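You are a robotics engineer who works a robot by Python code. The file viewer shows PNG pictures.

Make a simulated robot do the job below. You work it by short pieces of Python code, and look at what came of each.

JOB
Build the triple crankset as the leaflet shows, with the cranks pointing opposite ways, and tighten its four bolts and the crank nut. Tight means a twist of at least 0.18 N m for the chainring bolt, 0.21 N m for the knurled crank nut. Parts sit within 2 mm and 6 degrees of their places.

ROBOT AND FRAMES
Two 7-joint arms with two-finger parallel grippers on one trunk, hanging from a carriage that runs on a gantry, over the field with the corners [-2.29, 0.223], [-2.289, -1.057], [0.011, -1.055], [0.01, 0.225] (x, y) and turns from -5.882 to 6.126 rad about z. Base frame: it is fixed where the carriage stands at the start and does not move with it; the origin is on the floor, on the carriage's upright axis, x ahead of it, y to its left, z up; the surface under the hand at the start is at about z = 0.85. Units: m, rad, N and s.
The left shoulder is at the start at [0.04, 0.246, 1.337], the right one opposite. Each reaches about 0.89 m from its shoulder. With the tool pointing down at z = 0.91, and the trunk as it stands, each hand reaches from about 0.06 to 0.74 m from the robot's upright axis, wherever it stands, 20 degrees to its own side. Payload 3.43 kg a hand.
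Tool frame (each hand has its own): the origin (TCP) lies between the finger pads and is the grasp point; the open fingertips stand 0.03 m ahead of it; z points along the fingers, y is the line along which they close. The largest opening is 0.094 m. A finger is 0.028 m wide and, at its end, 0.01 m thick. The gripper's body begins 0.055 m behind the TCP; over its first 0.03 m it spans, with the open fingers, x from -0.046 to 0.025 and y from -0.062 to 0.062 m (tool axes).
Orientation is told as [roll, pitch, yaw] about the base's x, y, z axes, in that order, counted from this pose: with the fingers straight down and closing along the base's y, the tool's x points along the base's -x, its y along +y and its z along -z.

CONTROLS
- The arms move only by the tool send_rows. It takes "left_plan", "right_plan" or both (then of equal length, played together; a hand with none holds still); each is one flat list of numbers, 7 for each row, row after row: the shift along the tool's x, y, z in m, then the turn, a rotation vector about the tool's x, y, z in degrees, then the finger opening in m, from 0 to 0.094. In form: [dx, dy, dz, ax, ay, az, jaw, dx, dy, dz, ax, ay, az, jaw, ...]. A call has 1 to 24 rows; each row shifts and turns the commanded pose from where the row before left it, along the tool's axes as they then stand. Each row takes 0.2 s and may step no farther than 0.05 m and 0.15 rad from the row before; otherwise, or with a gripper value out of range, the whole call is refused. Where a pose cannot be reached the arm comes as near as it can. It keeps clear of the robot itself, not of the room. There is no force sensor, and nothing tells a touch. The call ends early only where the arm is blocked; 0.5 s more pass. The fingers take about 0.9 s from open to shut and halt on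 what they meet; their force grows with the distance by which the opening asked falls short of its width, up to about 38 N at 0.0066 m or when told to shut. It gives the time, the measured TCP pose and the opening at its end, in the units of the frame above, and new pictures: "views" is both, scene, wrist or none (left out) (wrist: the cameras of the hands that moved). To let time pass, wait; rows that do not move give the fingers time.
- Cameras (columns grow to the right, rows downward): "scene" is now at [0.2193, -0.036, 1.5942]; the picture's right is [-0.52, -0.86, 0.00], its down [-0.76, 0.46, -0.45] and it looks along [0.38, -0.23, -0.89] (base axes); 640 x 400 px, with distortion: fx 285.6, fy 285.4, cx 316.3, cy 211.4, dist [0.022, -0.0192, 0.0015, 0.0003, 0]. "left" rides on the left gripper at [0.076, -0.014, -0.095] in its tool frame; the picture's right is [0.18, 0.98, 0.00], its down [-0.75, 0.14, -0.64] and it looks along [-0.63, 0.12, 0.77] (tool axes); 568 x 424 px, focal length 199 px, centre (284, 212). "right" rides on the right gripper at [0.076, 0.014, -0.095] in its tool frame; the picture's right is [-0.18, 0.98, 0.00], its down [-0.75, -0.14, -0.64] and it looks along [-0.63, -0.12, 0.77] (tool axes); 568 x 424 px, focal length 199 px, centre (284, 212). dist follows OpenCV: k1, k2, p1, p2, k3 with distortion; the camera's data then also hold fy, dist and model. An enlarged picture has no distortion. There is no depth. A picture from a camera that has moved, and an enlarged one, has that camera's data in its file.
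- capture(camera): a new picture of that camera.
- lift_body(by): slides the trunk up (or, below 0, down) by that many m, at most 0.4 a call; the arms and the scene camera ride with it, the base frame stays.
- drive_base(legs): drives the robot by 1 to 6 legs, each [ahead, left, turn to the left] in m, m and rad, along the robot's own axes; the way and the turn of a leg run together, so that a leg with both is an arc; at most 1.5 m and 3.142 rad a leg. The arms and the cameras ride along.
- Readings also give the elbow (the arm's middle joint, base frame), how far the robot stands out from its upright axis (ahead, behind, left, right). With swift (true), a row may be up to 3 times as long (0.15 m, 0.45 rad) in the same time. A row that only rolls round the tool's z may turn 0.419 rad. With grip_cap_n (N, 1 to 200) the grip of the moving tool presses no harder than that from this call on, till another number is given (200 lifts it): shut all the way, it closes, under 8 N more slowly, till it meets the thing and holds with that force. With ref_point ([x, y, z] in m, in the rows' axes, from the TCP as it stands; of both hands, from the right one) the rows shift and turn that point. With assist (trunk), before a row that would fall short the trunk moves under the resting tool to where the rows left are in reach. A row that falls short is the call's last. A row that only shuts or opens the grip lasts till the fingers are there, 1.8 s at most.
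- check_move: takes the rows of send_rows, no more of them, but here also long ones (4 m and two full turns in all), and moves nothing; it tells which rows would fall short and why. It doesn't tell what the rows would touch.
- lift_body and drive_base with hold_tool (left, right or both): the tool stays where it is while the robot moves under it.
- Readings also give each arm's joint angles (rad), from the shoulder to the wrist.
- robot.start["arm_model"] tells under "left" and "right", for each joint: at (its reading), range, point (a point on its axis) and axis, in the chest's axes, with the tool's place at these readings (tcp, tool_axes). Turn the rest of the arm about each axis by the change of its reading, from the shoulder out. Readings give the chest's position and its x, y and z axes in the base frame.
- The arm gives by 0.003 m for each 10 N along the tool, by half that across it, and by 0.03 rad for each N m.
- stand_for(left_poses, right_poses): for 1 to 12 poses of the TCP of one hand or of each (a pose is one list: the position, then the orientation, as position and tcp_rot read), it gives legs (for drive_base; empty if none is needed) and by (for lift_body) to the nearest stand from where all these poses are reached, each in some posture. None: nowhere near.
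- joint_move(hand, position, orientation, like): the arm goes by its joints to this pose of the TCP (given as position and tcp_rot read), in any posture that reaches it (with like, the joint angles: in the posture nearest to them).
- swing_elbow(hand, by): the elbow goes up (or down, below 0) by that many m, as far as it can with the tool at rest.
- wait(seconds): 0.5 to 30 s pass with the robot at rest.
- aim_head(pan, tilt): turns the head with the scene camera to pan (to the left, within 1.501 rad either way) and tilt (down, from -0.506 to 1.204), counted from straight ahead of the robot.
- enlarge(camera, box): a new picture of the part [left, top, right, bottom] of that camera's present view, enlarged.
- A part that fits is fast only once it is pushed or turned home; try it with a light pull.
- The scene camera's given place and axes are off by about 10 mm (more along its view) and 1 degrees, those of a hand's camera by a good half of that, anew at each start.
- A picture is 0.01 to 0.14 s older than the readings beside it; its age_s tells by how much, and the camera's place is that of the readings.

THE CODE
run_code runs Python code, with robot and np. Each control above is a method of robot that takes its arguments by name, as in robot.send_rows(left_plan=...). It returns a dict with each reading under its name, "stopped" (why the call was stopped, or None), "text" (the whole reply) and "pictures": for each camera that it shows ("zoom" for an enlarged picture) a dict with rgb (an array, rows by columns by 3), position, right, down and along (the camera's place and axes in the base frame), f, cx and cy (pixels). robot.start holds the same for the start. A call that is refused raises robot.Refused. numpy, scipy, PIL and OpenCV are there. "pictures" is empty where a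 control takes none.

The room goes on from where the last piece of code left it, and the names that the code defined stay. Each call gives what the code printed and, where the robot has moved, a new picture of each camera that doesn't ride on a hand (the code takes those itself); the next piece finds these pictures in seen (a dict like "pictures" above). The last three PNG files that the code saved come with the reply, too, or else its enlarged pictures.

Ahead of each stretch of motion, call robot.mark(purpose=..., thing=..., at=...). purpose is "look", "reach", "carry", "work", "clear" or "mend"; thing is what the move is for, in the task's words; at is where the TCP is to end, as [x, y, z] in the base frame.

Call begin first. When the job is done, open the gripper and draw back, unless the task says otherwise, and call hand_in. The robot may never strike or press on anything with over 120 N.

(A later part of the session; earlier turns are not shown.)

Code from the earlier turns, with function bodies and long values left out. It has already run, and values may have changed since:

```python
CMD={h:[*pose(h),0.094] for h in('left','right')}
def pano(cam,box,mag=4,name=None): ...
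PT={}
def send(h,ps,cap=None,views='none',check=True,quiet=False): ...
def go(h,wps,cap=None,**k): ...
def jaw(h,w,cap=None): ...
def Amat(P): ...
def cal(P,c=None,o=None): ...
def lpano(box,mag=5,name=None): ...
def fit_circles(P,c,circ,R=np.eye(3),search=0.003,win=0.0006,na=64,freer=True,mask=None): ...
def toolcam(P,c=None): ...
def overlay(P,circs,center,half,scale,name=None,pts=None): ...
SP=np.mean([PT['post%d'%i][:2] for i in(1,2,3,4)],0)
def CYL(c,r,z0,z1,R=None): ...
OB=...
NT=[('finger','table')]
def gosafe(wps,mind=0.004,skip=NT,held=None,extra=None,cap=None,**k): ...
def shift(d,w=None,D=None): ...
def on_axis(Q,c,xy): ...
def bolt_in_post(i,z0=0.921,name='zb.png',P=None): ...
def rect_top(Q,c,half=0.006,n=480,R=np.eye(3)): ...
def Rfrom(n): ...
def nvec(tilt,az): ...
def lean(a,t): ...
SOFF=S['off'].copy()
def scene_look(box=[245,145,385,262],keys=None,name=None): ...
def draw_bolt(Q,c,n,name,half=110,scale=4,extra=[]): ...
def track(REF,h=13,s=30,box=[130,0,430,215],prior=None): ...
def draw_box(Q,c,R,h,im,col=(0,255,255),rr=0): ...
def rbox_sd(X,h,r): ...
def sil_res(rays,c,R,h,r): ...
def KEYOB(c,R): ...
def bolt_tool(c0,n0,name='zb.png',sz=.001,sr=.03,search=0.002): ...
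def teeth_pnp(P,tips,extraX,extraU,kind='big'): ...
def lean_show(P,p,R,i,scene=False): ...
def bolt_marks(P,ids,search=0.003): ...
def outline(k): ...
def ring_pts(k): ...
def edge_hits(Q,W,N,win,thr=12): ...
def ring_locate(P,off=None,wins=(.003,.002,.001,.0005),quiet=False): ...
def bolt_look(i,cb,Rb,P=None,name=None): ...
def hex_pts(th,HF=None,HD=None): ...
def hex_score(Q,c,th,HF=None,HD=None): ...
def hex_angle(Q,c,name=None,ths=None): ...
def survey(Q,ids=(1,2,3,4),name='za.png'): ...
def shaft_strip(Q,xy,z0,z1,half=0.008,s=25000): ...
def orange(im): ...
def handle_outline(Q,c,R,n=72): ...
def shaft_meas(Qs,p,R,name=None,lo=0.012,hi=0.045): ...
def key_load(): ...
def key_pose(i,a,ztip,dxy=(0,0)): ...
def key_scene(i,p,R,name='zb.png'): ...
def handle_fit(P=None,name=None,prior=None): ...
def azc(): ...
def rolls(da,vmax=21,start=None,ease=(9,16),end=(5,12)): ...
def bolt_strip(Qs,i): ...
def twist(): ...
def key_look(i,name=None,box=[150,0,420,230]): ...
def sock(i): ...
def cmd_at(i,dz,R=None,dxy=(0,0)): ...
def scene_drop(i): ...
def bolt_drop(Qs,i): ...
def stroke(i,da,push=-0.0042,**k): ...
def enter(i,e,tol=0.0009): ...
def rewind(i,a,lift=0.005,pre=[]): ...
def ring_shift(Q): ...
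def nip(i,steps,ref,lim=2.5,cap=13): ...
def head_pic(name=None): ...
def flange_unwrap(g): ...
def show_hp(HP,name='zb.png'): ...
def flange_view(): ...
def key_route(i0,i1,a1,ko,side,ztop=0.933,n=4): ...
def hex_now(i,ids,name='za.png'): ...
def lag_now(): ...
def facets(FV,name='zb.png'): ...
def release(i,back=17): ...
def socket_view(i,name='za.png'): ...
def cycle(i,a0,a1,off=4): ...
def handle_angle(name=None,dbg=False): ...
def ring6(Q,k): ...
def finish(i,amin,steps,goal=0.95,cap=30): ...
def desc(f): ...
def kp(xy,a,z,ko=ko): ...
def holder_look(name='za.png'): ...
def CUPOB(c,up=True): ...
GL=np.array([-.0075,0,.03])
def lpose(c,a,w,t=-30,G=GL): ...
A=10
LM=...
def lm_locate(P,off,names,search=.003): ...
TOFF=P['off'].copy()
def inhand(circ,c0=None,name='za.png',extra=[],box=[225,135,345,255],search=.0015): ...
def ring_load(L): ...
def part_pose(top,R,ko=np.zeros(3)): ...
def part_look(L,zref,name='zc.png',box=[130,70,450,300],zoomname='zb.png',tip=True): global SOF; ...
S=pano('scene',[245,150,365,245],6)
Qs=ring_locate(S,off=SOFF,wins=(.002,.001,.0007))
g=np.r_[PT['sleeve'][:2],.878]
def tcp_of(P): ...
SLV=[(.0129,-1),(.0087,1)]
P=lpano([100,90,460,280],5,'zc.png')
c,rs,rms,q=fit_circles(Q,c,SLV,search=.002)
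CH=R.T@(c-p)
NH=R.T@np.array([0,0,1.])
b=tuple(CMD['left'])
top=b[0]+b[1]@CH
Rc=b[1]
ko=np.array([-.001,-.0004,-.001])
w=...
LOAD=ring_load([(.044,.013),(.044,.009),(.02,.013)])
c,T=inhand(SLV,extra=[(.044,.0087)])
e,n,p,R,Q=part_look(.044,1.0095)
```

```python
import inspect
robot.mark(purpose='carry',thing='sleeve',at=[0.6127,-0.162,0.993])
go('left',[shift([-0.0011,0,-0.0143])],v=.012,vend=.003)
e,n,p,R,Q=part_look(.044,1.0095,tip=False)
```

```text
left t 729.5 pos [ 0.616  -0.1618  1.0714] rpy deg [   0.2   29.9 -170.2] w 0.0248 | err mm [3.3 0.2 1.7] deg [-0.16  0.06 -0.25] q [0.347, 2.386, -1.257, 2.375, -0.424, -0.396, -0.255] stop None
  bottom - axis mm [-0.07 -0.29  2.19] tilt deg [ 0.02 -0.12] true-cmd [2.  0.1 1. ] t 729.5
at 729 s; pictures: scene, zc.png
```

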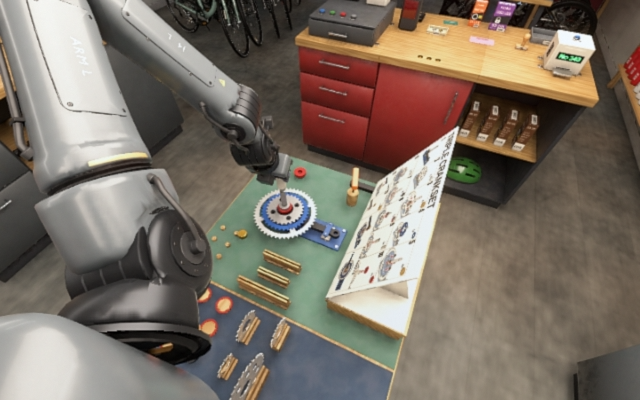

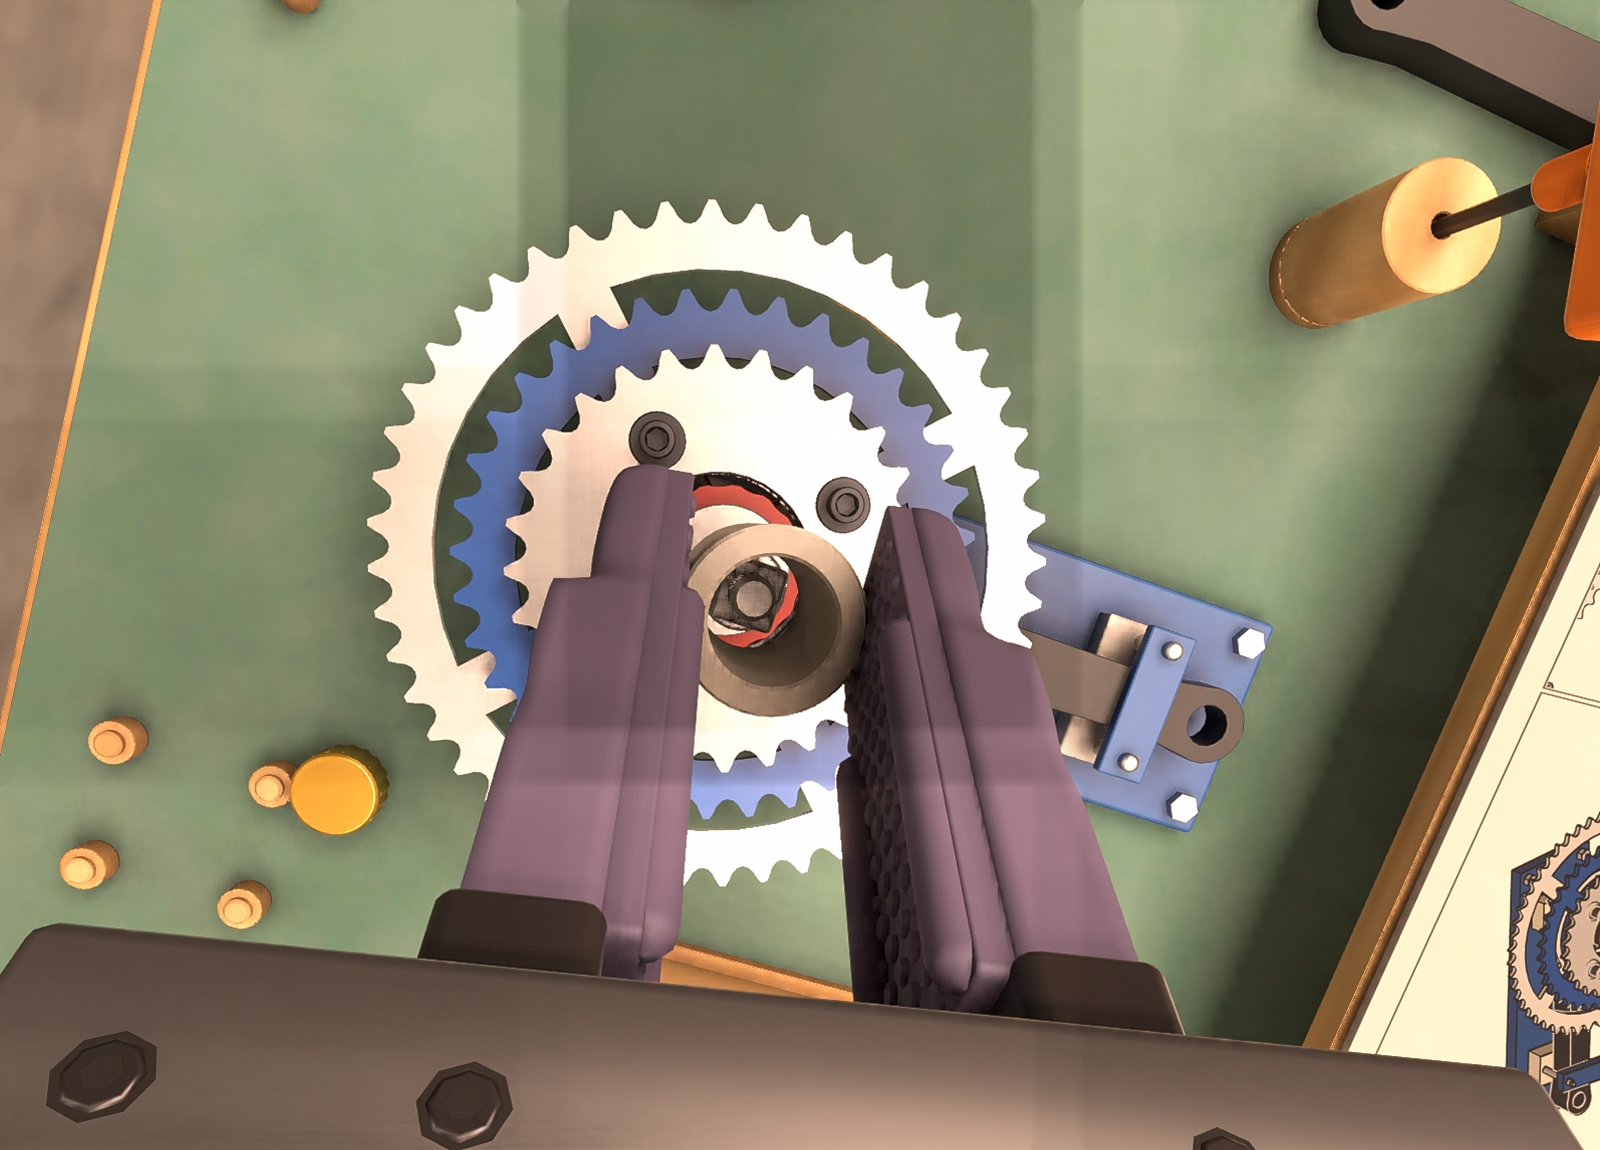

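```python
e,n,p,R,Q=part_look(.044,1.0095,tip=True)
print(SLV)
```

```text
spindle top off [ 0.25 -0.15] r 2.98 q 1.00
  bottom - axis mm [-0.3  -0.14  2.19] tilt deg [ 0.02 -0.12] true-cmd [2.  0.1 1. ] t 729.5
[(0.0129, -1), (0.0087, 1)]
at 729 s; pictures: zc.png, zb.png
```

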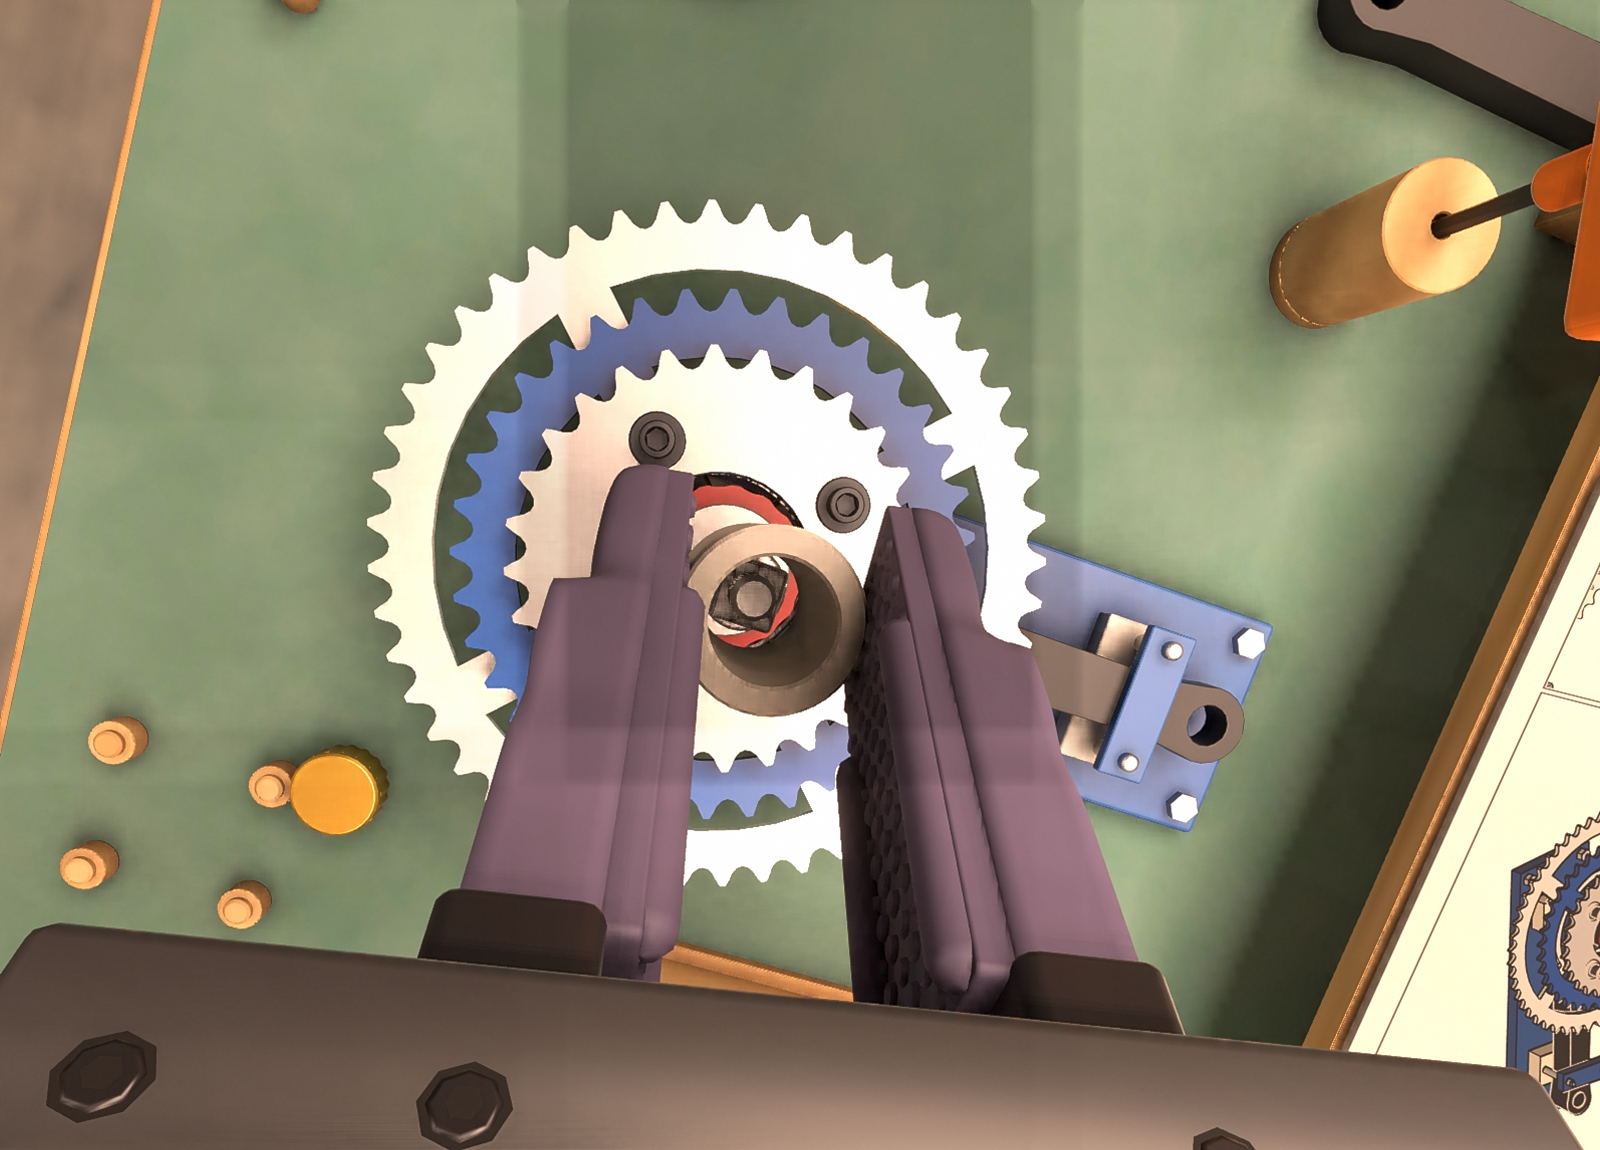

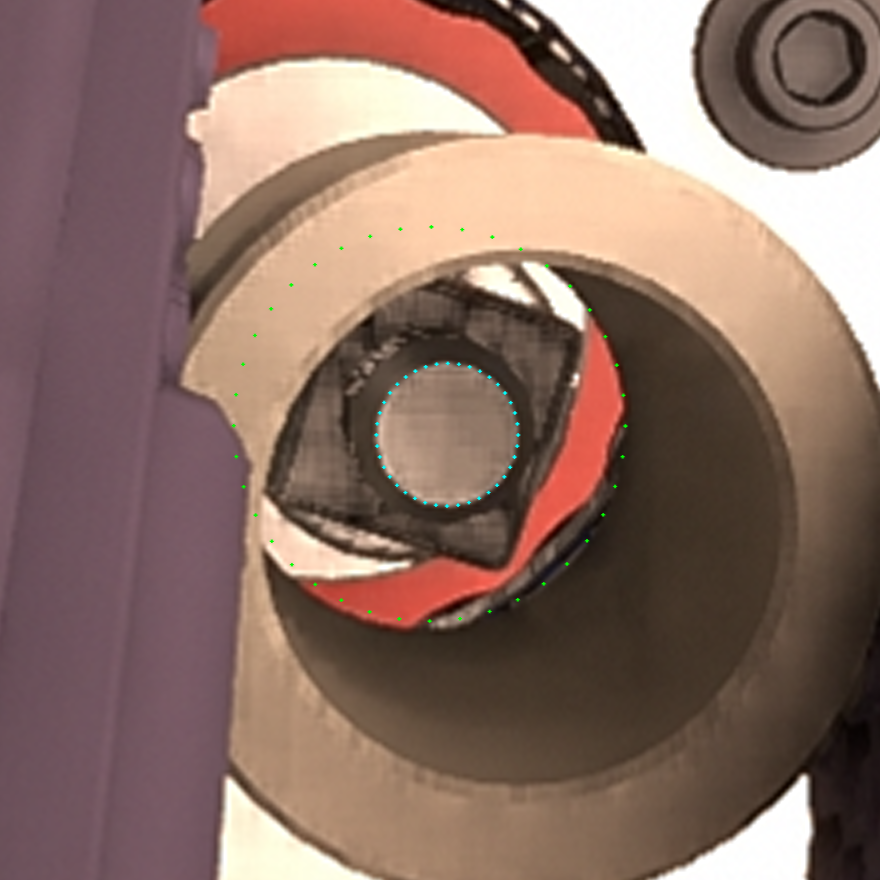

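```python
go('left',[shift([0.0004,0.0001,-0.007])],v=.006,vend=.003)
e,n,p,R,Q=part_look(.044,1.0095,tip=True)
c,T=inhand(SLV,extra=[(.044,.0087)])
```

```text
left t 730.3 pos [ 0.6157 -0.1607  1.064 ] rpy deg [   0.2   29.9 -170.2] w 0.0248 | err mm [2.6 1.2 1.3] deg [-0.16  0.06 -0.25] q [0.344, 2.367, -1.265, 2.367, -0.417, -0.414, -0.26] stop None
  spindle top off [ 0.29 -0.22] r 2.98 q 1.00
  bottom - axis mm [ 0.13  0.03 -4.53] tilt deg [ 0.02 -0.17] true-cmd [2.1 0.1 1.3] t 730.3
  in hand [ 0.38 -0.05 17.56] moved [ 0.09 -0.12  0.05] r [12.79  8.98] q 0.52
at 730 s; pictures: scene, zc.png, zb.png, za.png
```

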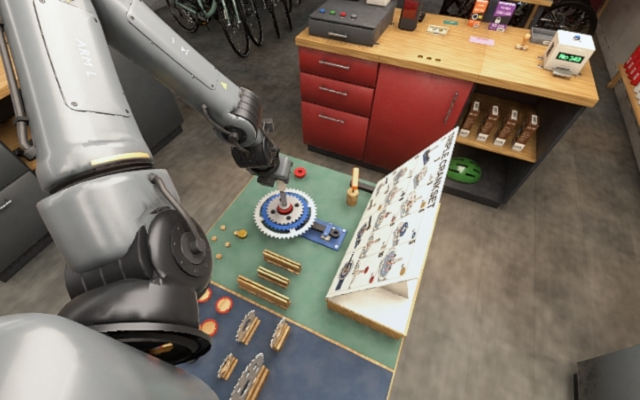

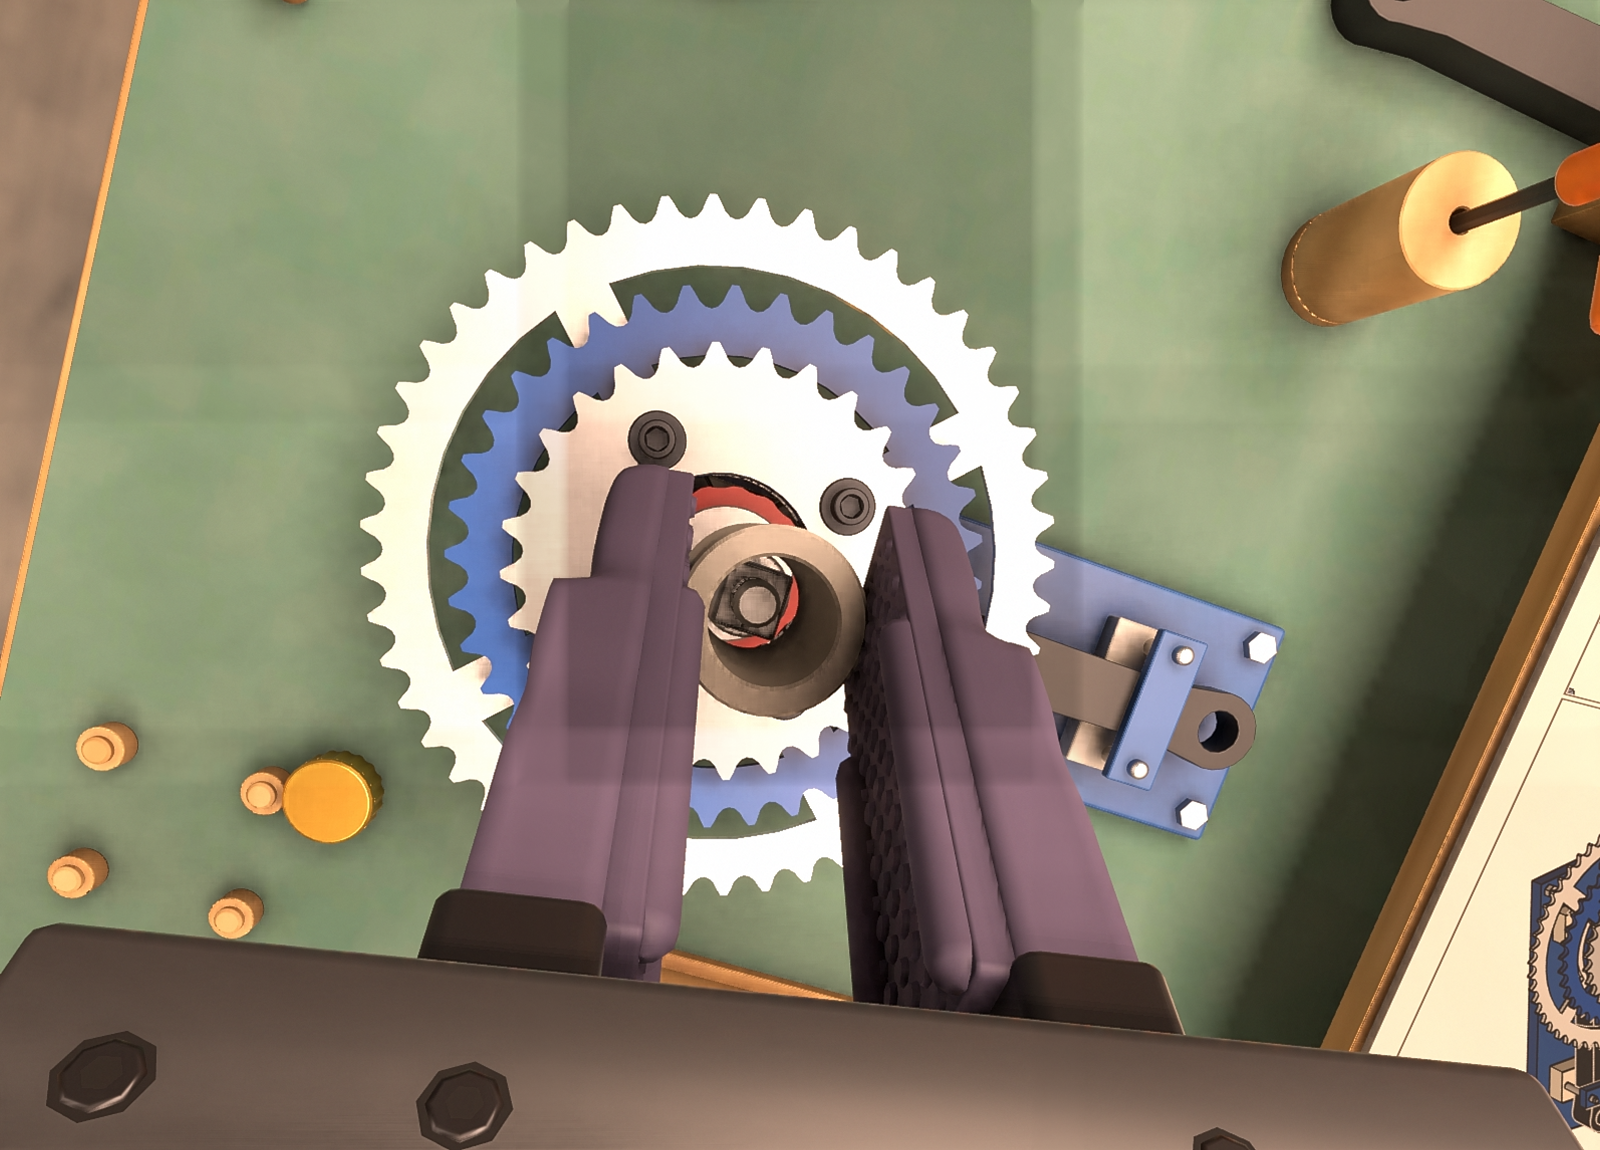

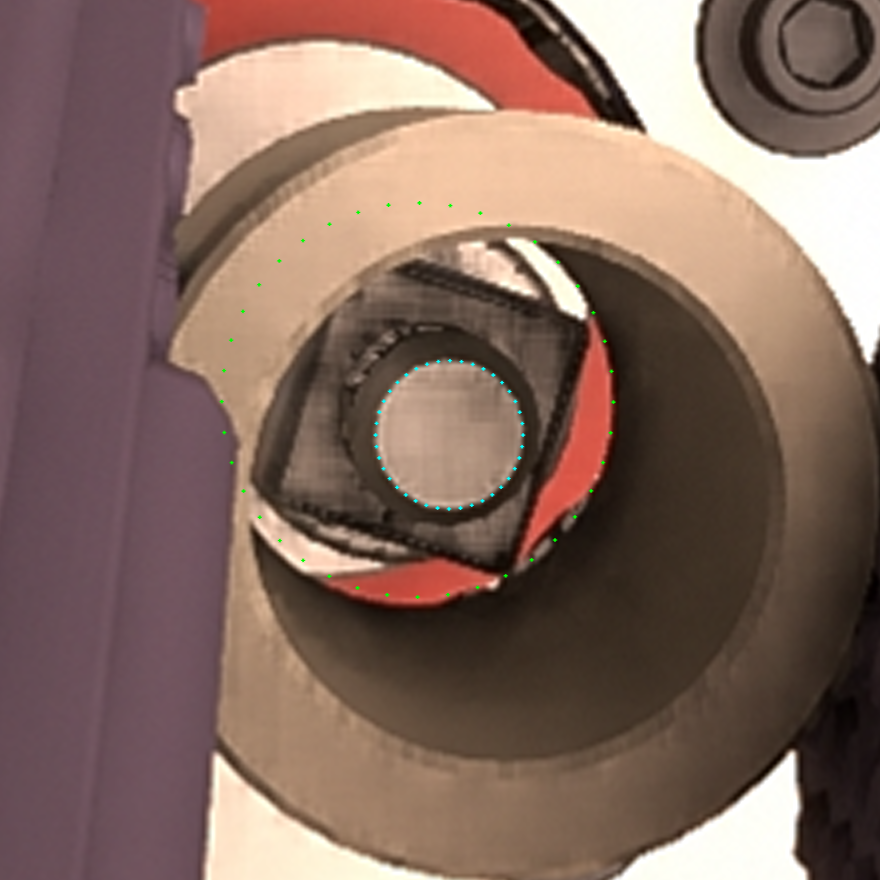

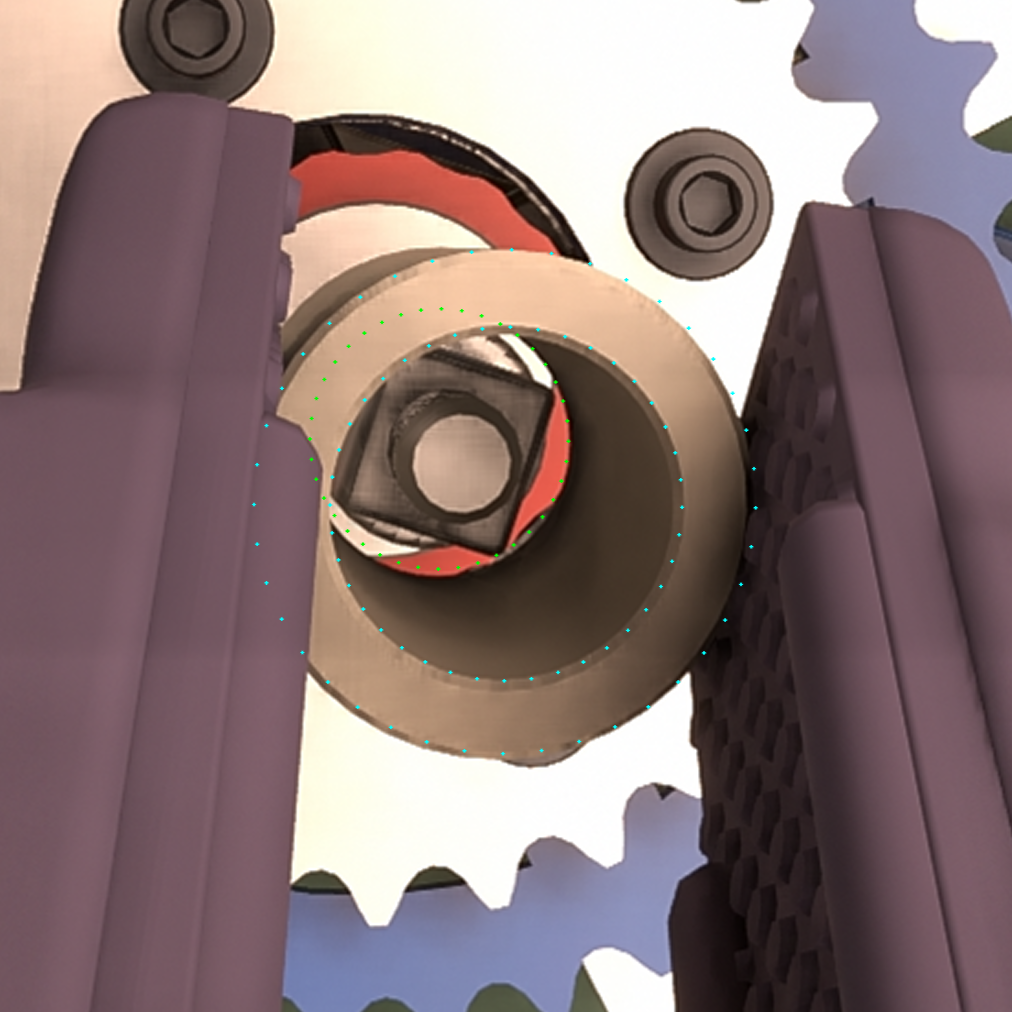

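```python
go('left',[shift([0.0001,0.0,-0.014])],v=.007,vend=.003)
e,n,p,R,Q=part_look(.044,0.9955,tip=True)
c,T=inhand(SLV,extra=[(.044,.0087)])
```

```text
left t 731.6 pos [ 0.6165 -0.1603  1.0505] rpy deg [   0.5   30.  -170.2] w 0.0248 | err mm [3.3 1.6 1.8] deg [-0.45 -0.04 -0.43] q [0.34, 2.327, -1.293, 2.353, -0.391, -0.447, -0.278] stop None
  spindle top off [ 0.17 -0.15] r 2.99 q 1.00
  bottom - axis mm [-0.    0.01 -4.41] tilt deg [-0.13  0.07] true-cmd [1.6 0.4 1.4] t 731.6
  in hand [ 0.37 -0.03 17.55] moved [ 0.08 -0.1   0.04] r [12.8   8.98] q 0.52
at 732 s; pictures: scene, zc.png, zb.png, za.png
```

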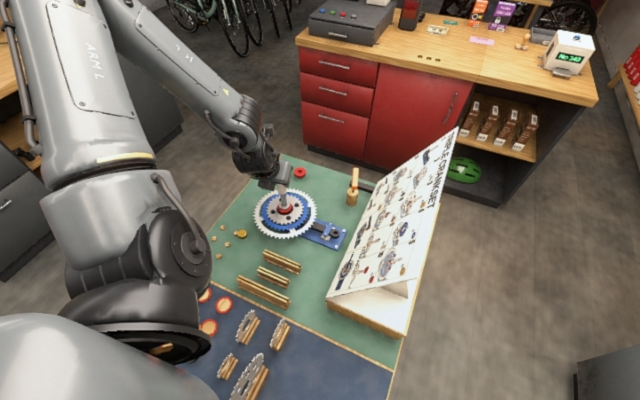

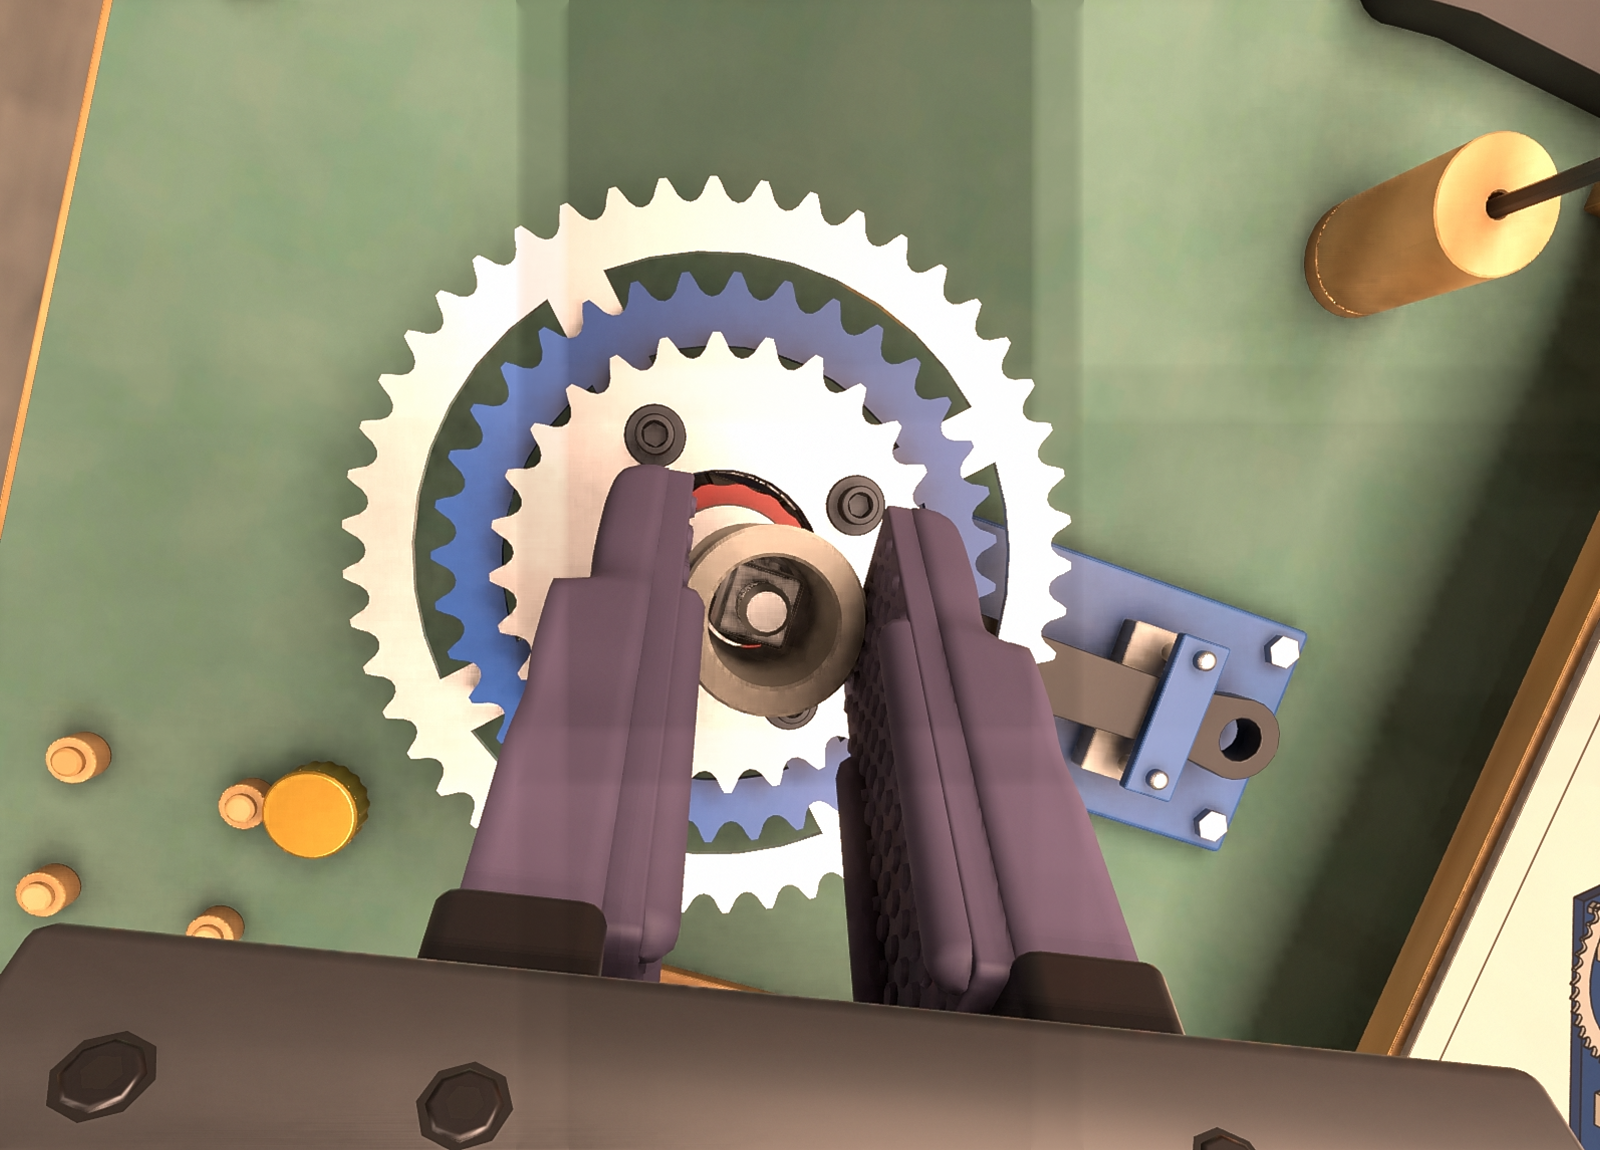

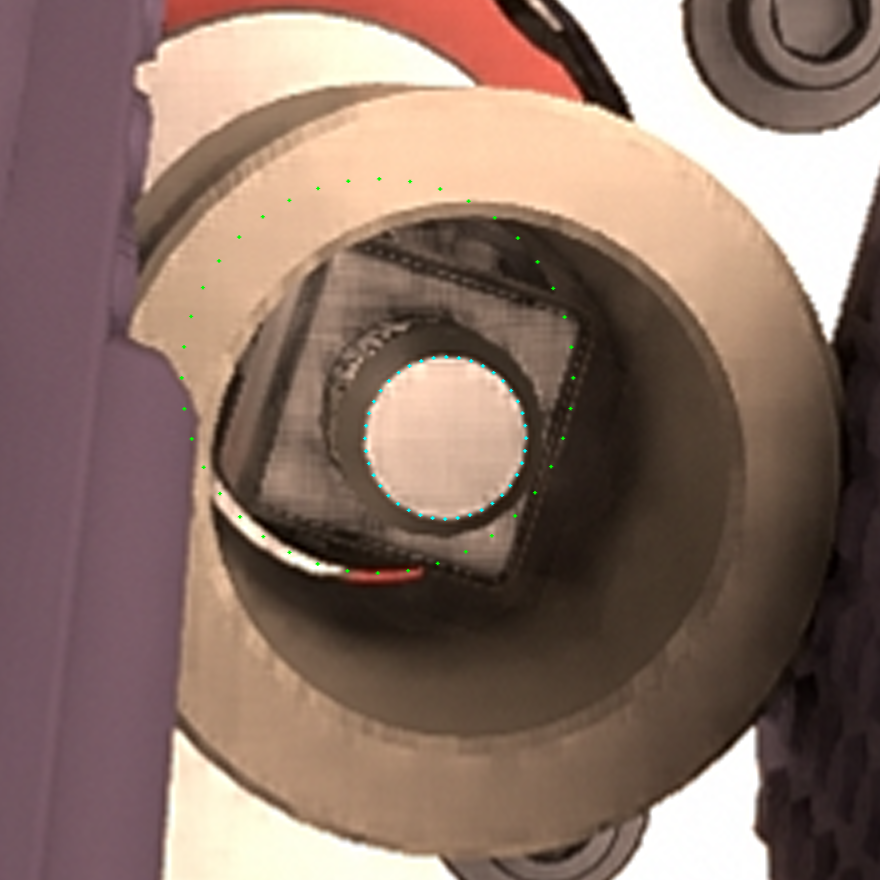

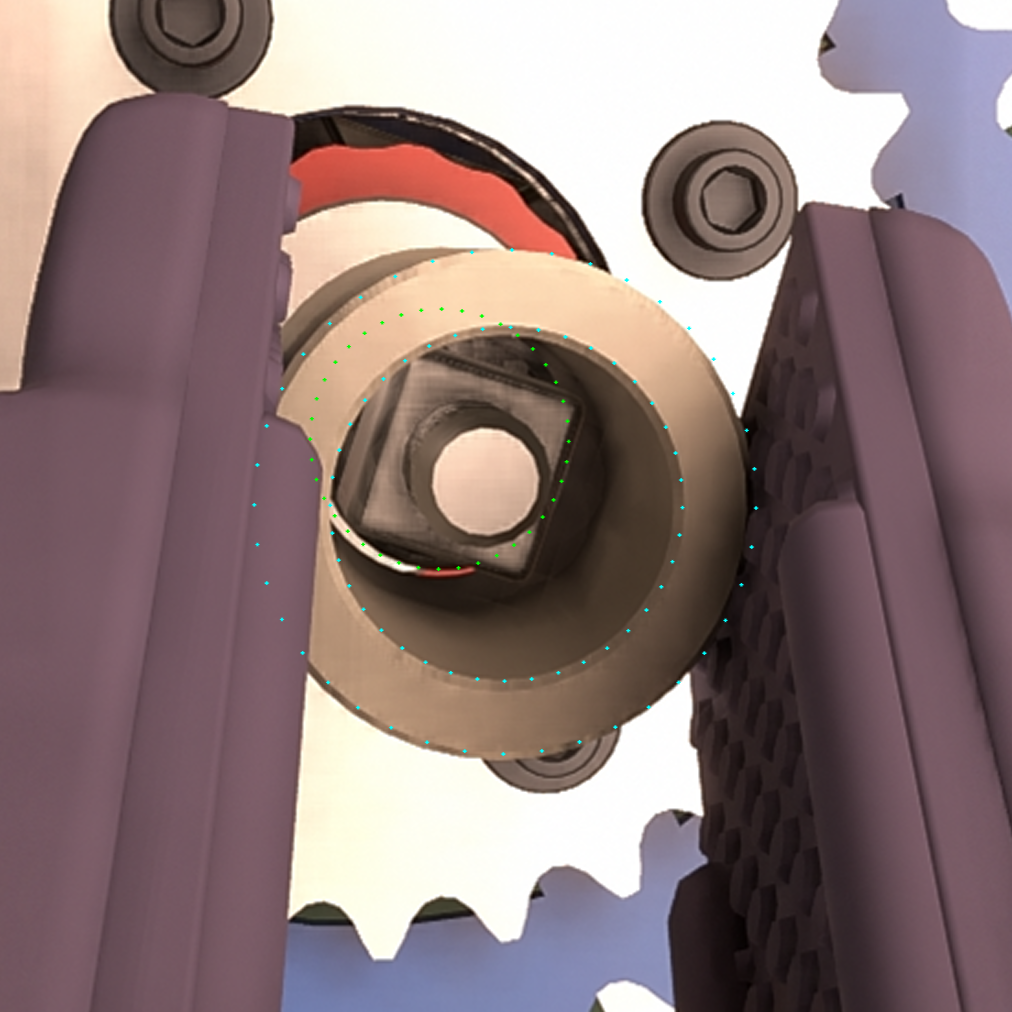

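```python
gosafe([shift([0.0,0.0,-0.0563])],held=0.0248,v=.016,vend=.004,mind=0.001)
e,n,p,R,Q=part_look(.044,0.9313,tip=False)
c,T=inhand(SLV,extra=[(.044,.0087)])
```

```text
clearance mm: finger/spindle 3.8@10, finger/thread 8.3@2, finger/cupAseat 28.1@11, body/thread 35.1@11
left t 733.0 pos [ 0.6163 -0.1603  0.9943] rpy deg [   0.3   29.9 -170.2] w 0.0248 | err mm [3.1 1.6 1.9] deg [-0.26  0.05 -0.37] q [0.311, 2.155, -1.365, 2.276, -0.314, -0.562, -0.328] stop None
  bottom - axis mm [ 0.22 -0.16  3.95] tilt deg [-0.05 -0.04] true-cmd [1.7 0.2 1.8] t 733.0
  in hand [ 0.22 -0.24 17.46] moved [-0.08 -0.32 -0.05] r [12.94  9.18] q 0.43
at 733 s; pictures: scene, zc.png, za.png
```

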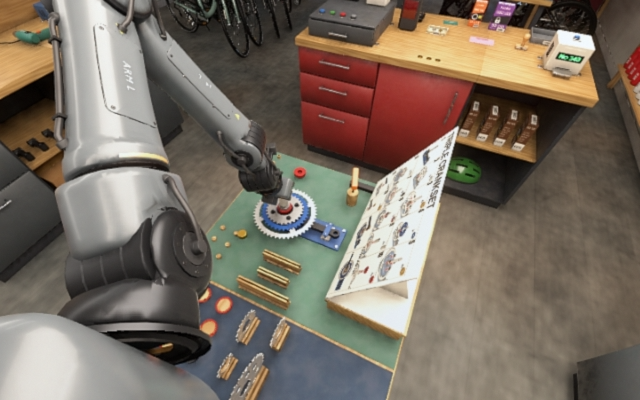

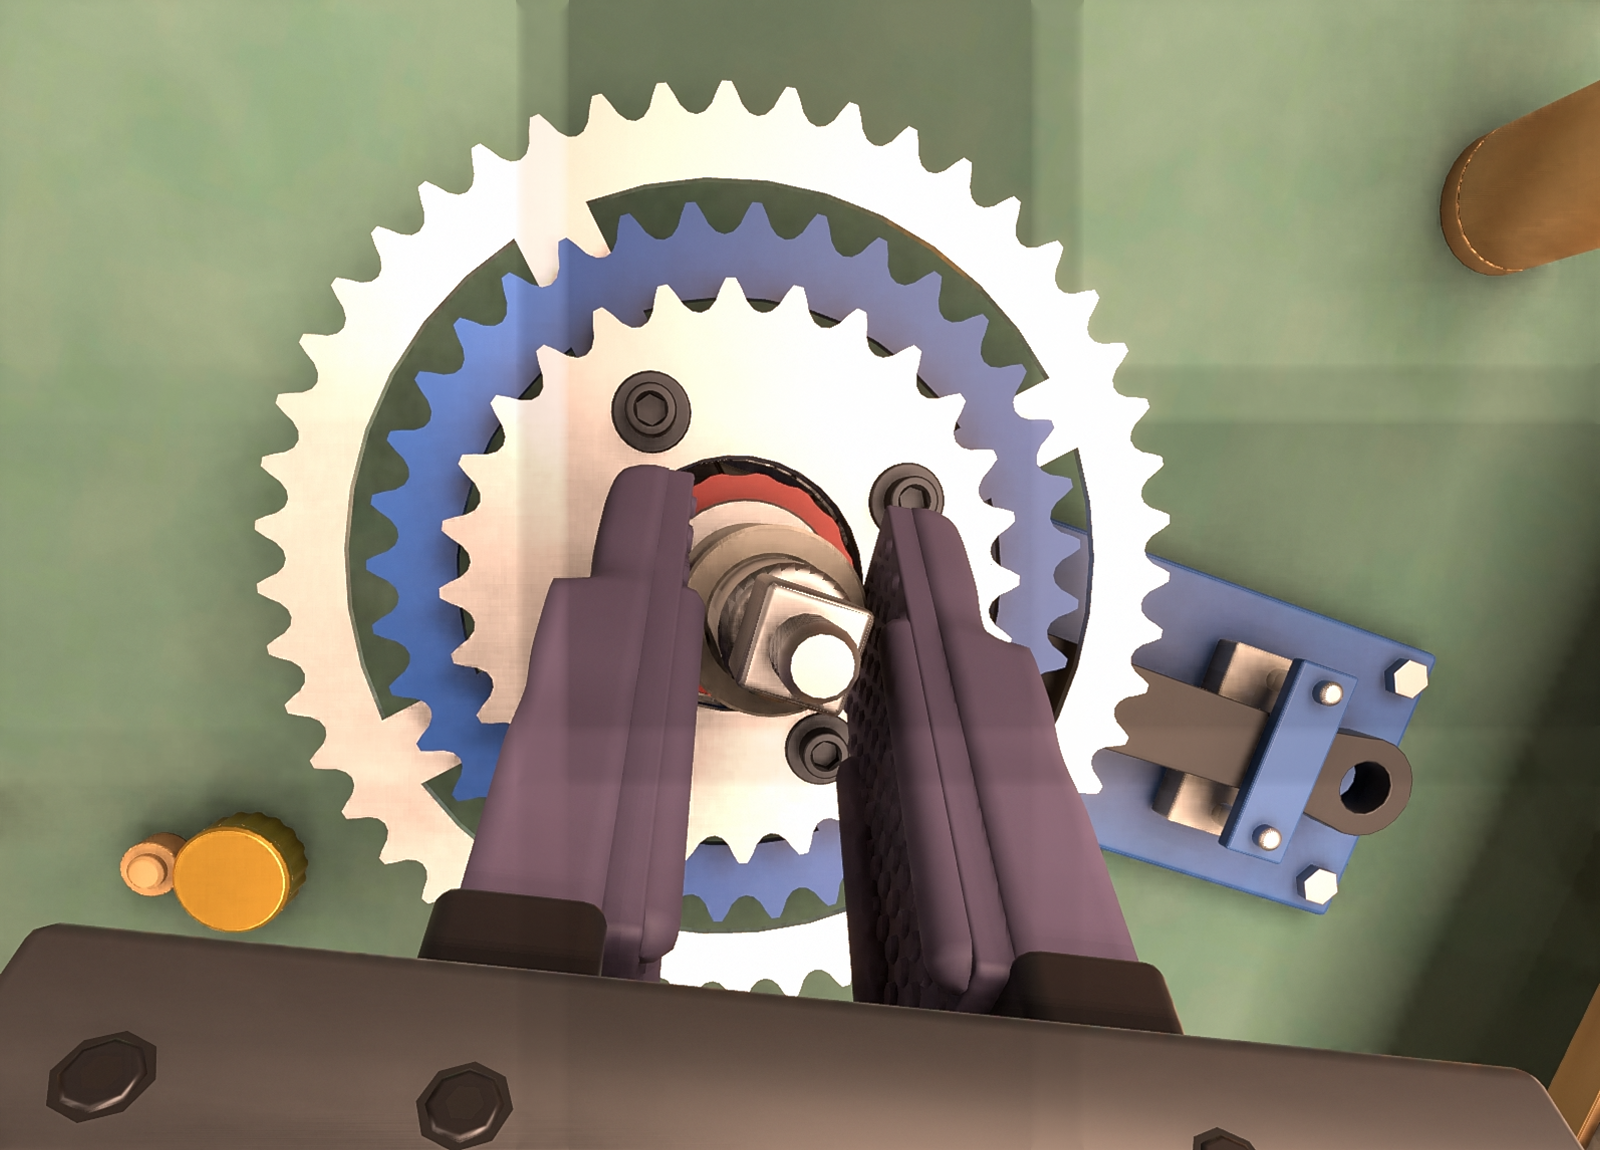

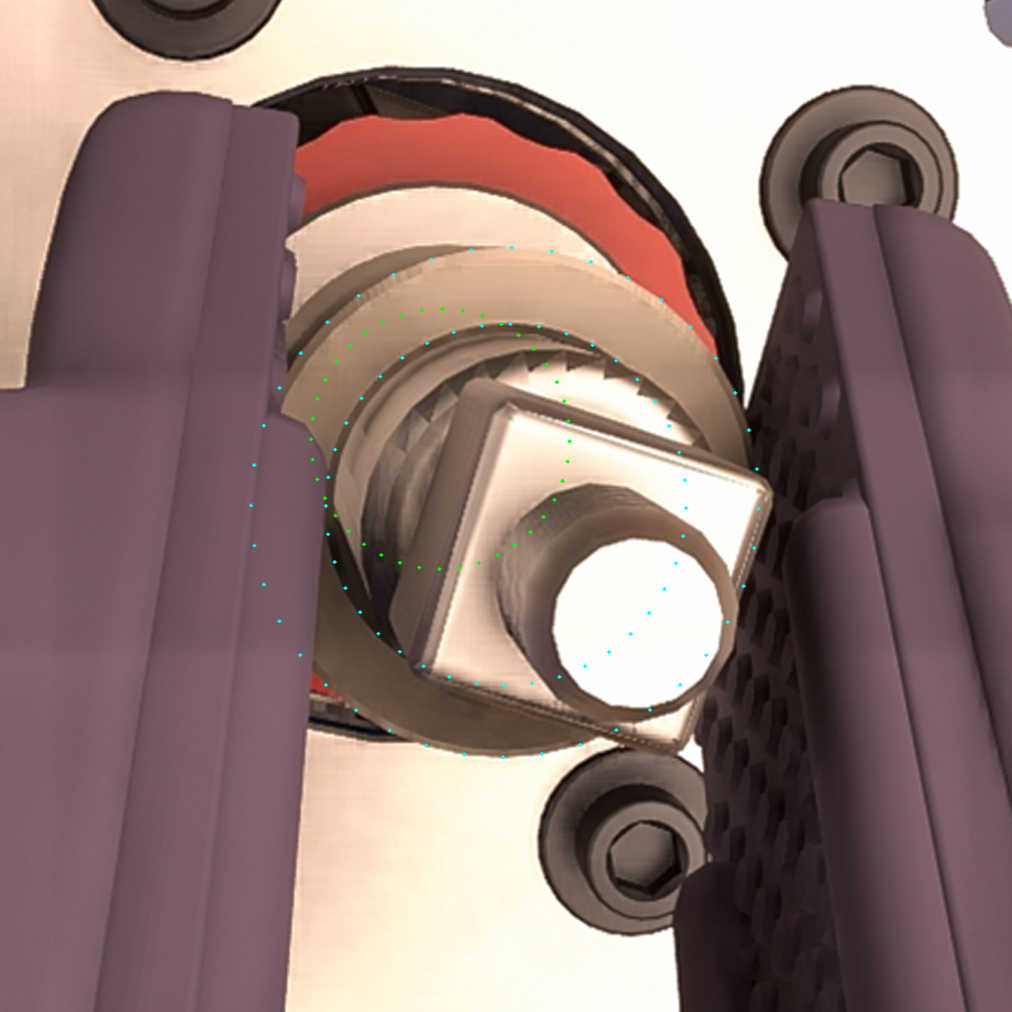

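```python
go('left',[shift([0.0,0.0,-0.0062])],v=.004,vend=.002)
e,n,p,R,Q=part_look(.044,0.9313,tip=False)
c,T=inhand(SLV,extra=[(.044,.0087)])
print(LM, GL, TOFF)
```

```text
left t 733.9 pos [ 0.6168 -0.1612  0.991 ] rpy deg [   0.3   29.9 -170.2] w 0.0248 | err mm [3.6 0.7 4.8] deg [-0.26  0.05 -0.37] q [0.307, 2.142, -1.37, 2.267, -0.309, -0.569, -0.332] stop None
  bottom - axis mm [ 0.57  0.01 -0.58] tilt deg [-0.05 -0.11] true-cmd [2.1 0.3 3.5] t 733.9
  in hand [ 0.58  0.5  17.68] moved [0.29 0.43 0.17] r [12.98  8.73] q 0.23
{'pedal': (array([ 0.8546, -0.3025,  0.8671]), [(0.007, 0)]), 'cupB': (array([ 0.8188, -0.1104,  0.8713]), [(0.0087, 1)])} [-0.0075  0.      0.03  ] [-0.0019 -0.0011  0.0002 -0.0013  0.0002  0.0002]
at 734 s; pictures: scene, zc.png, za.png
```

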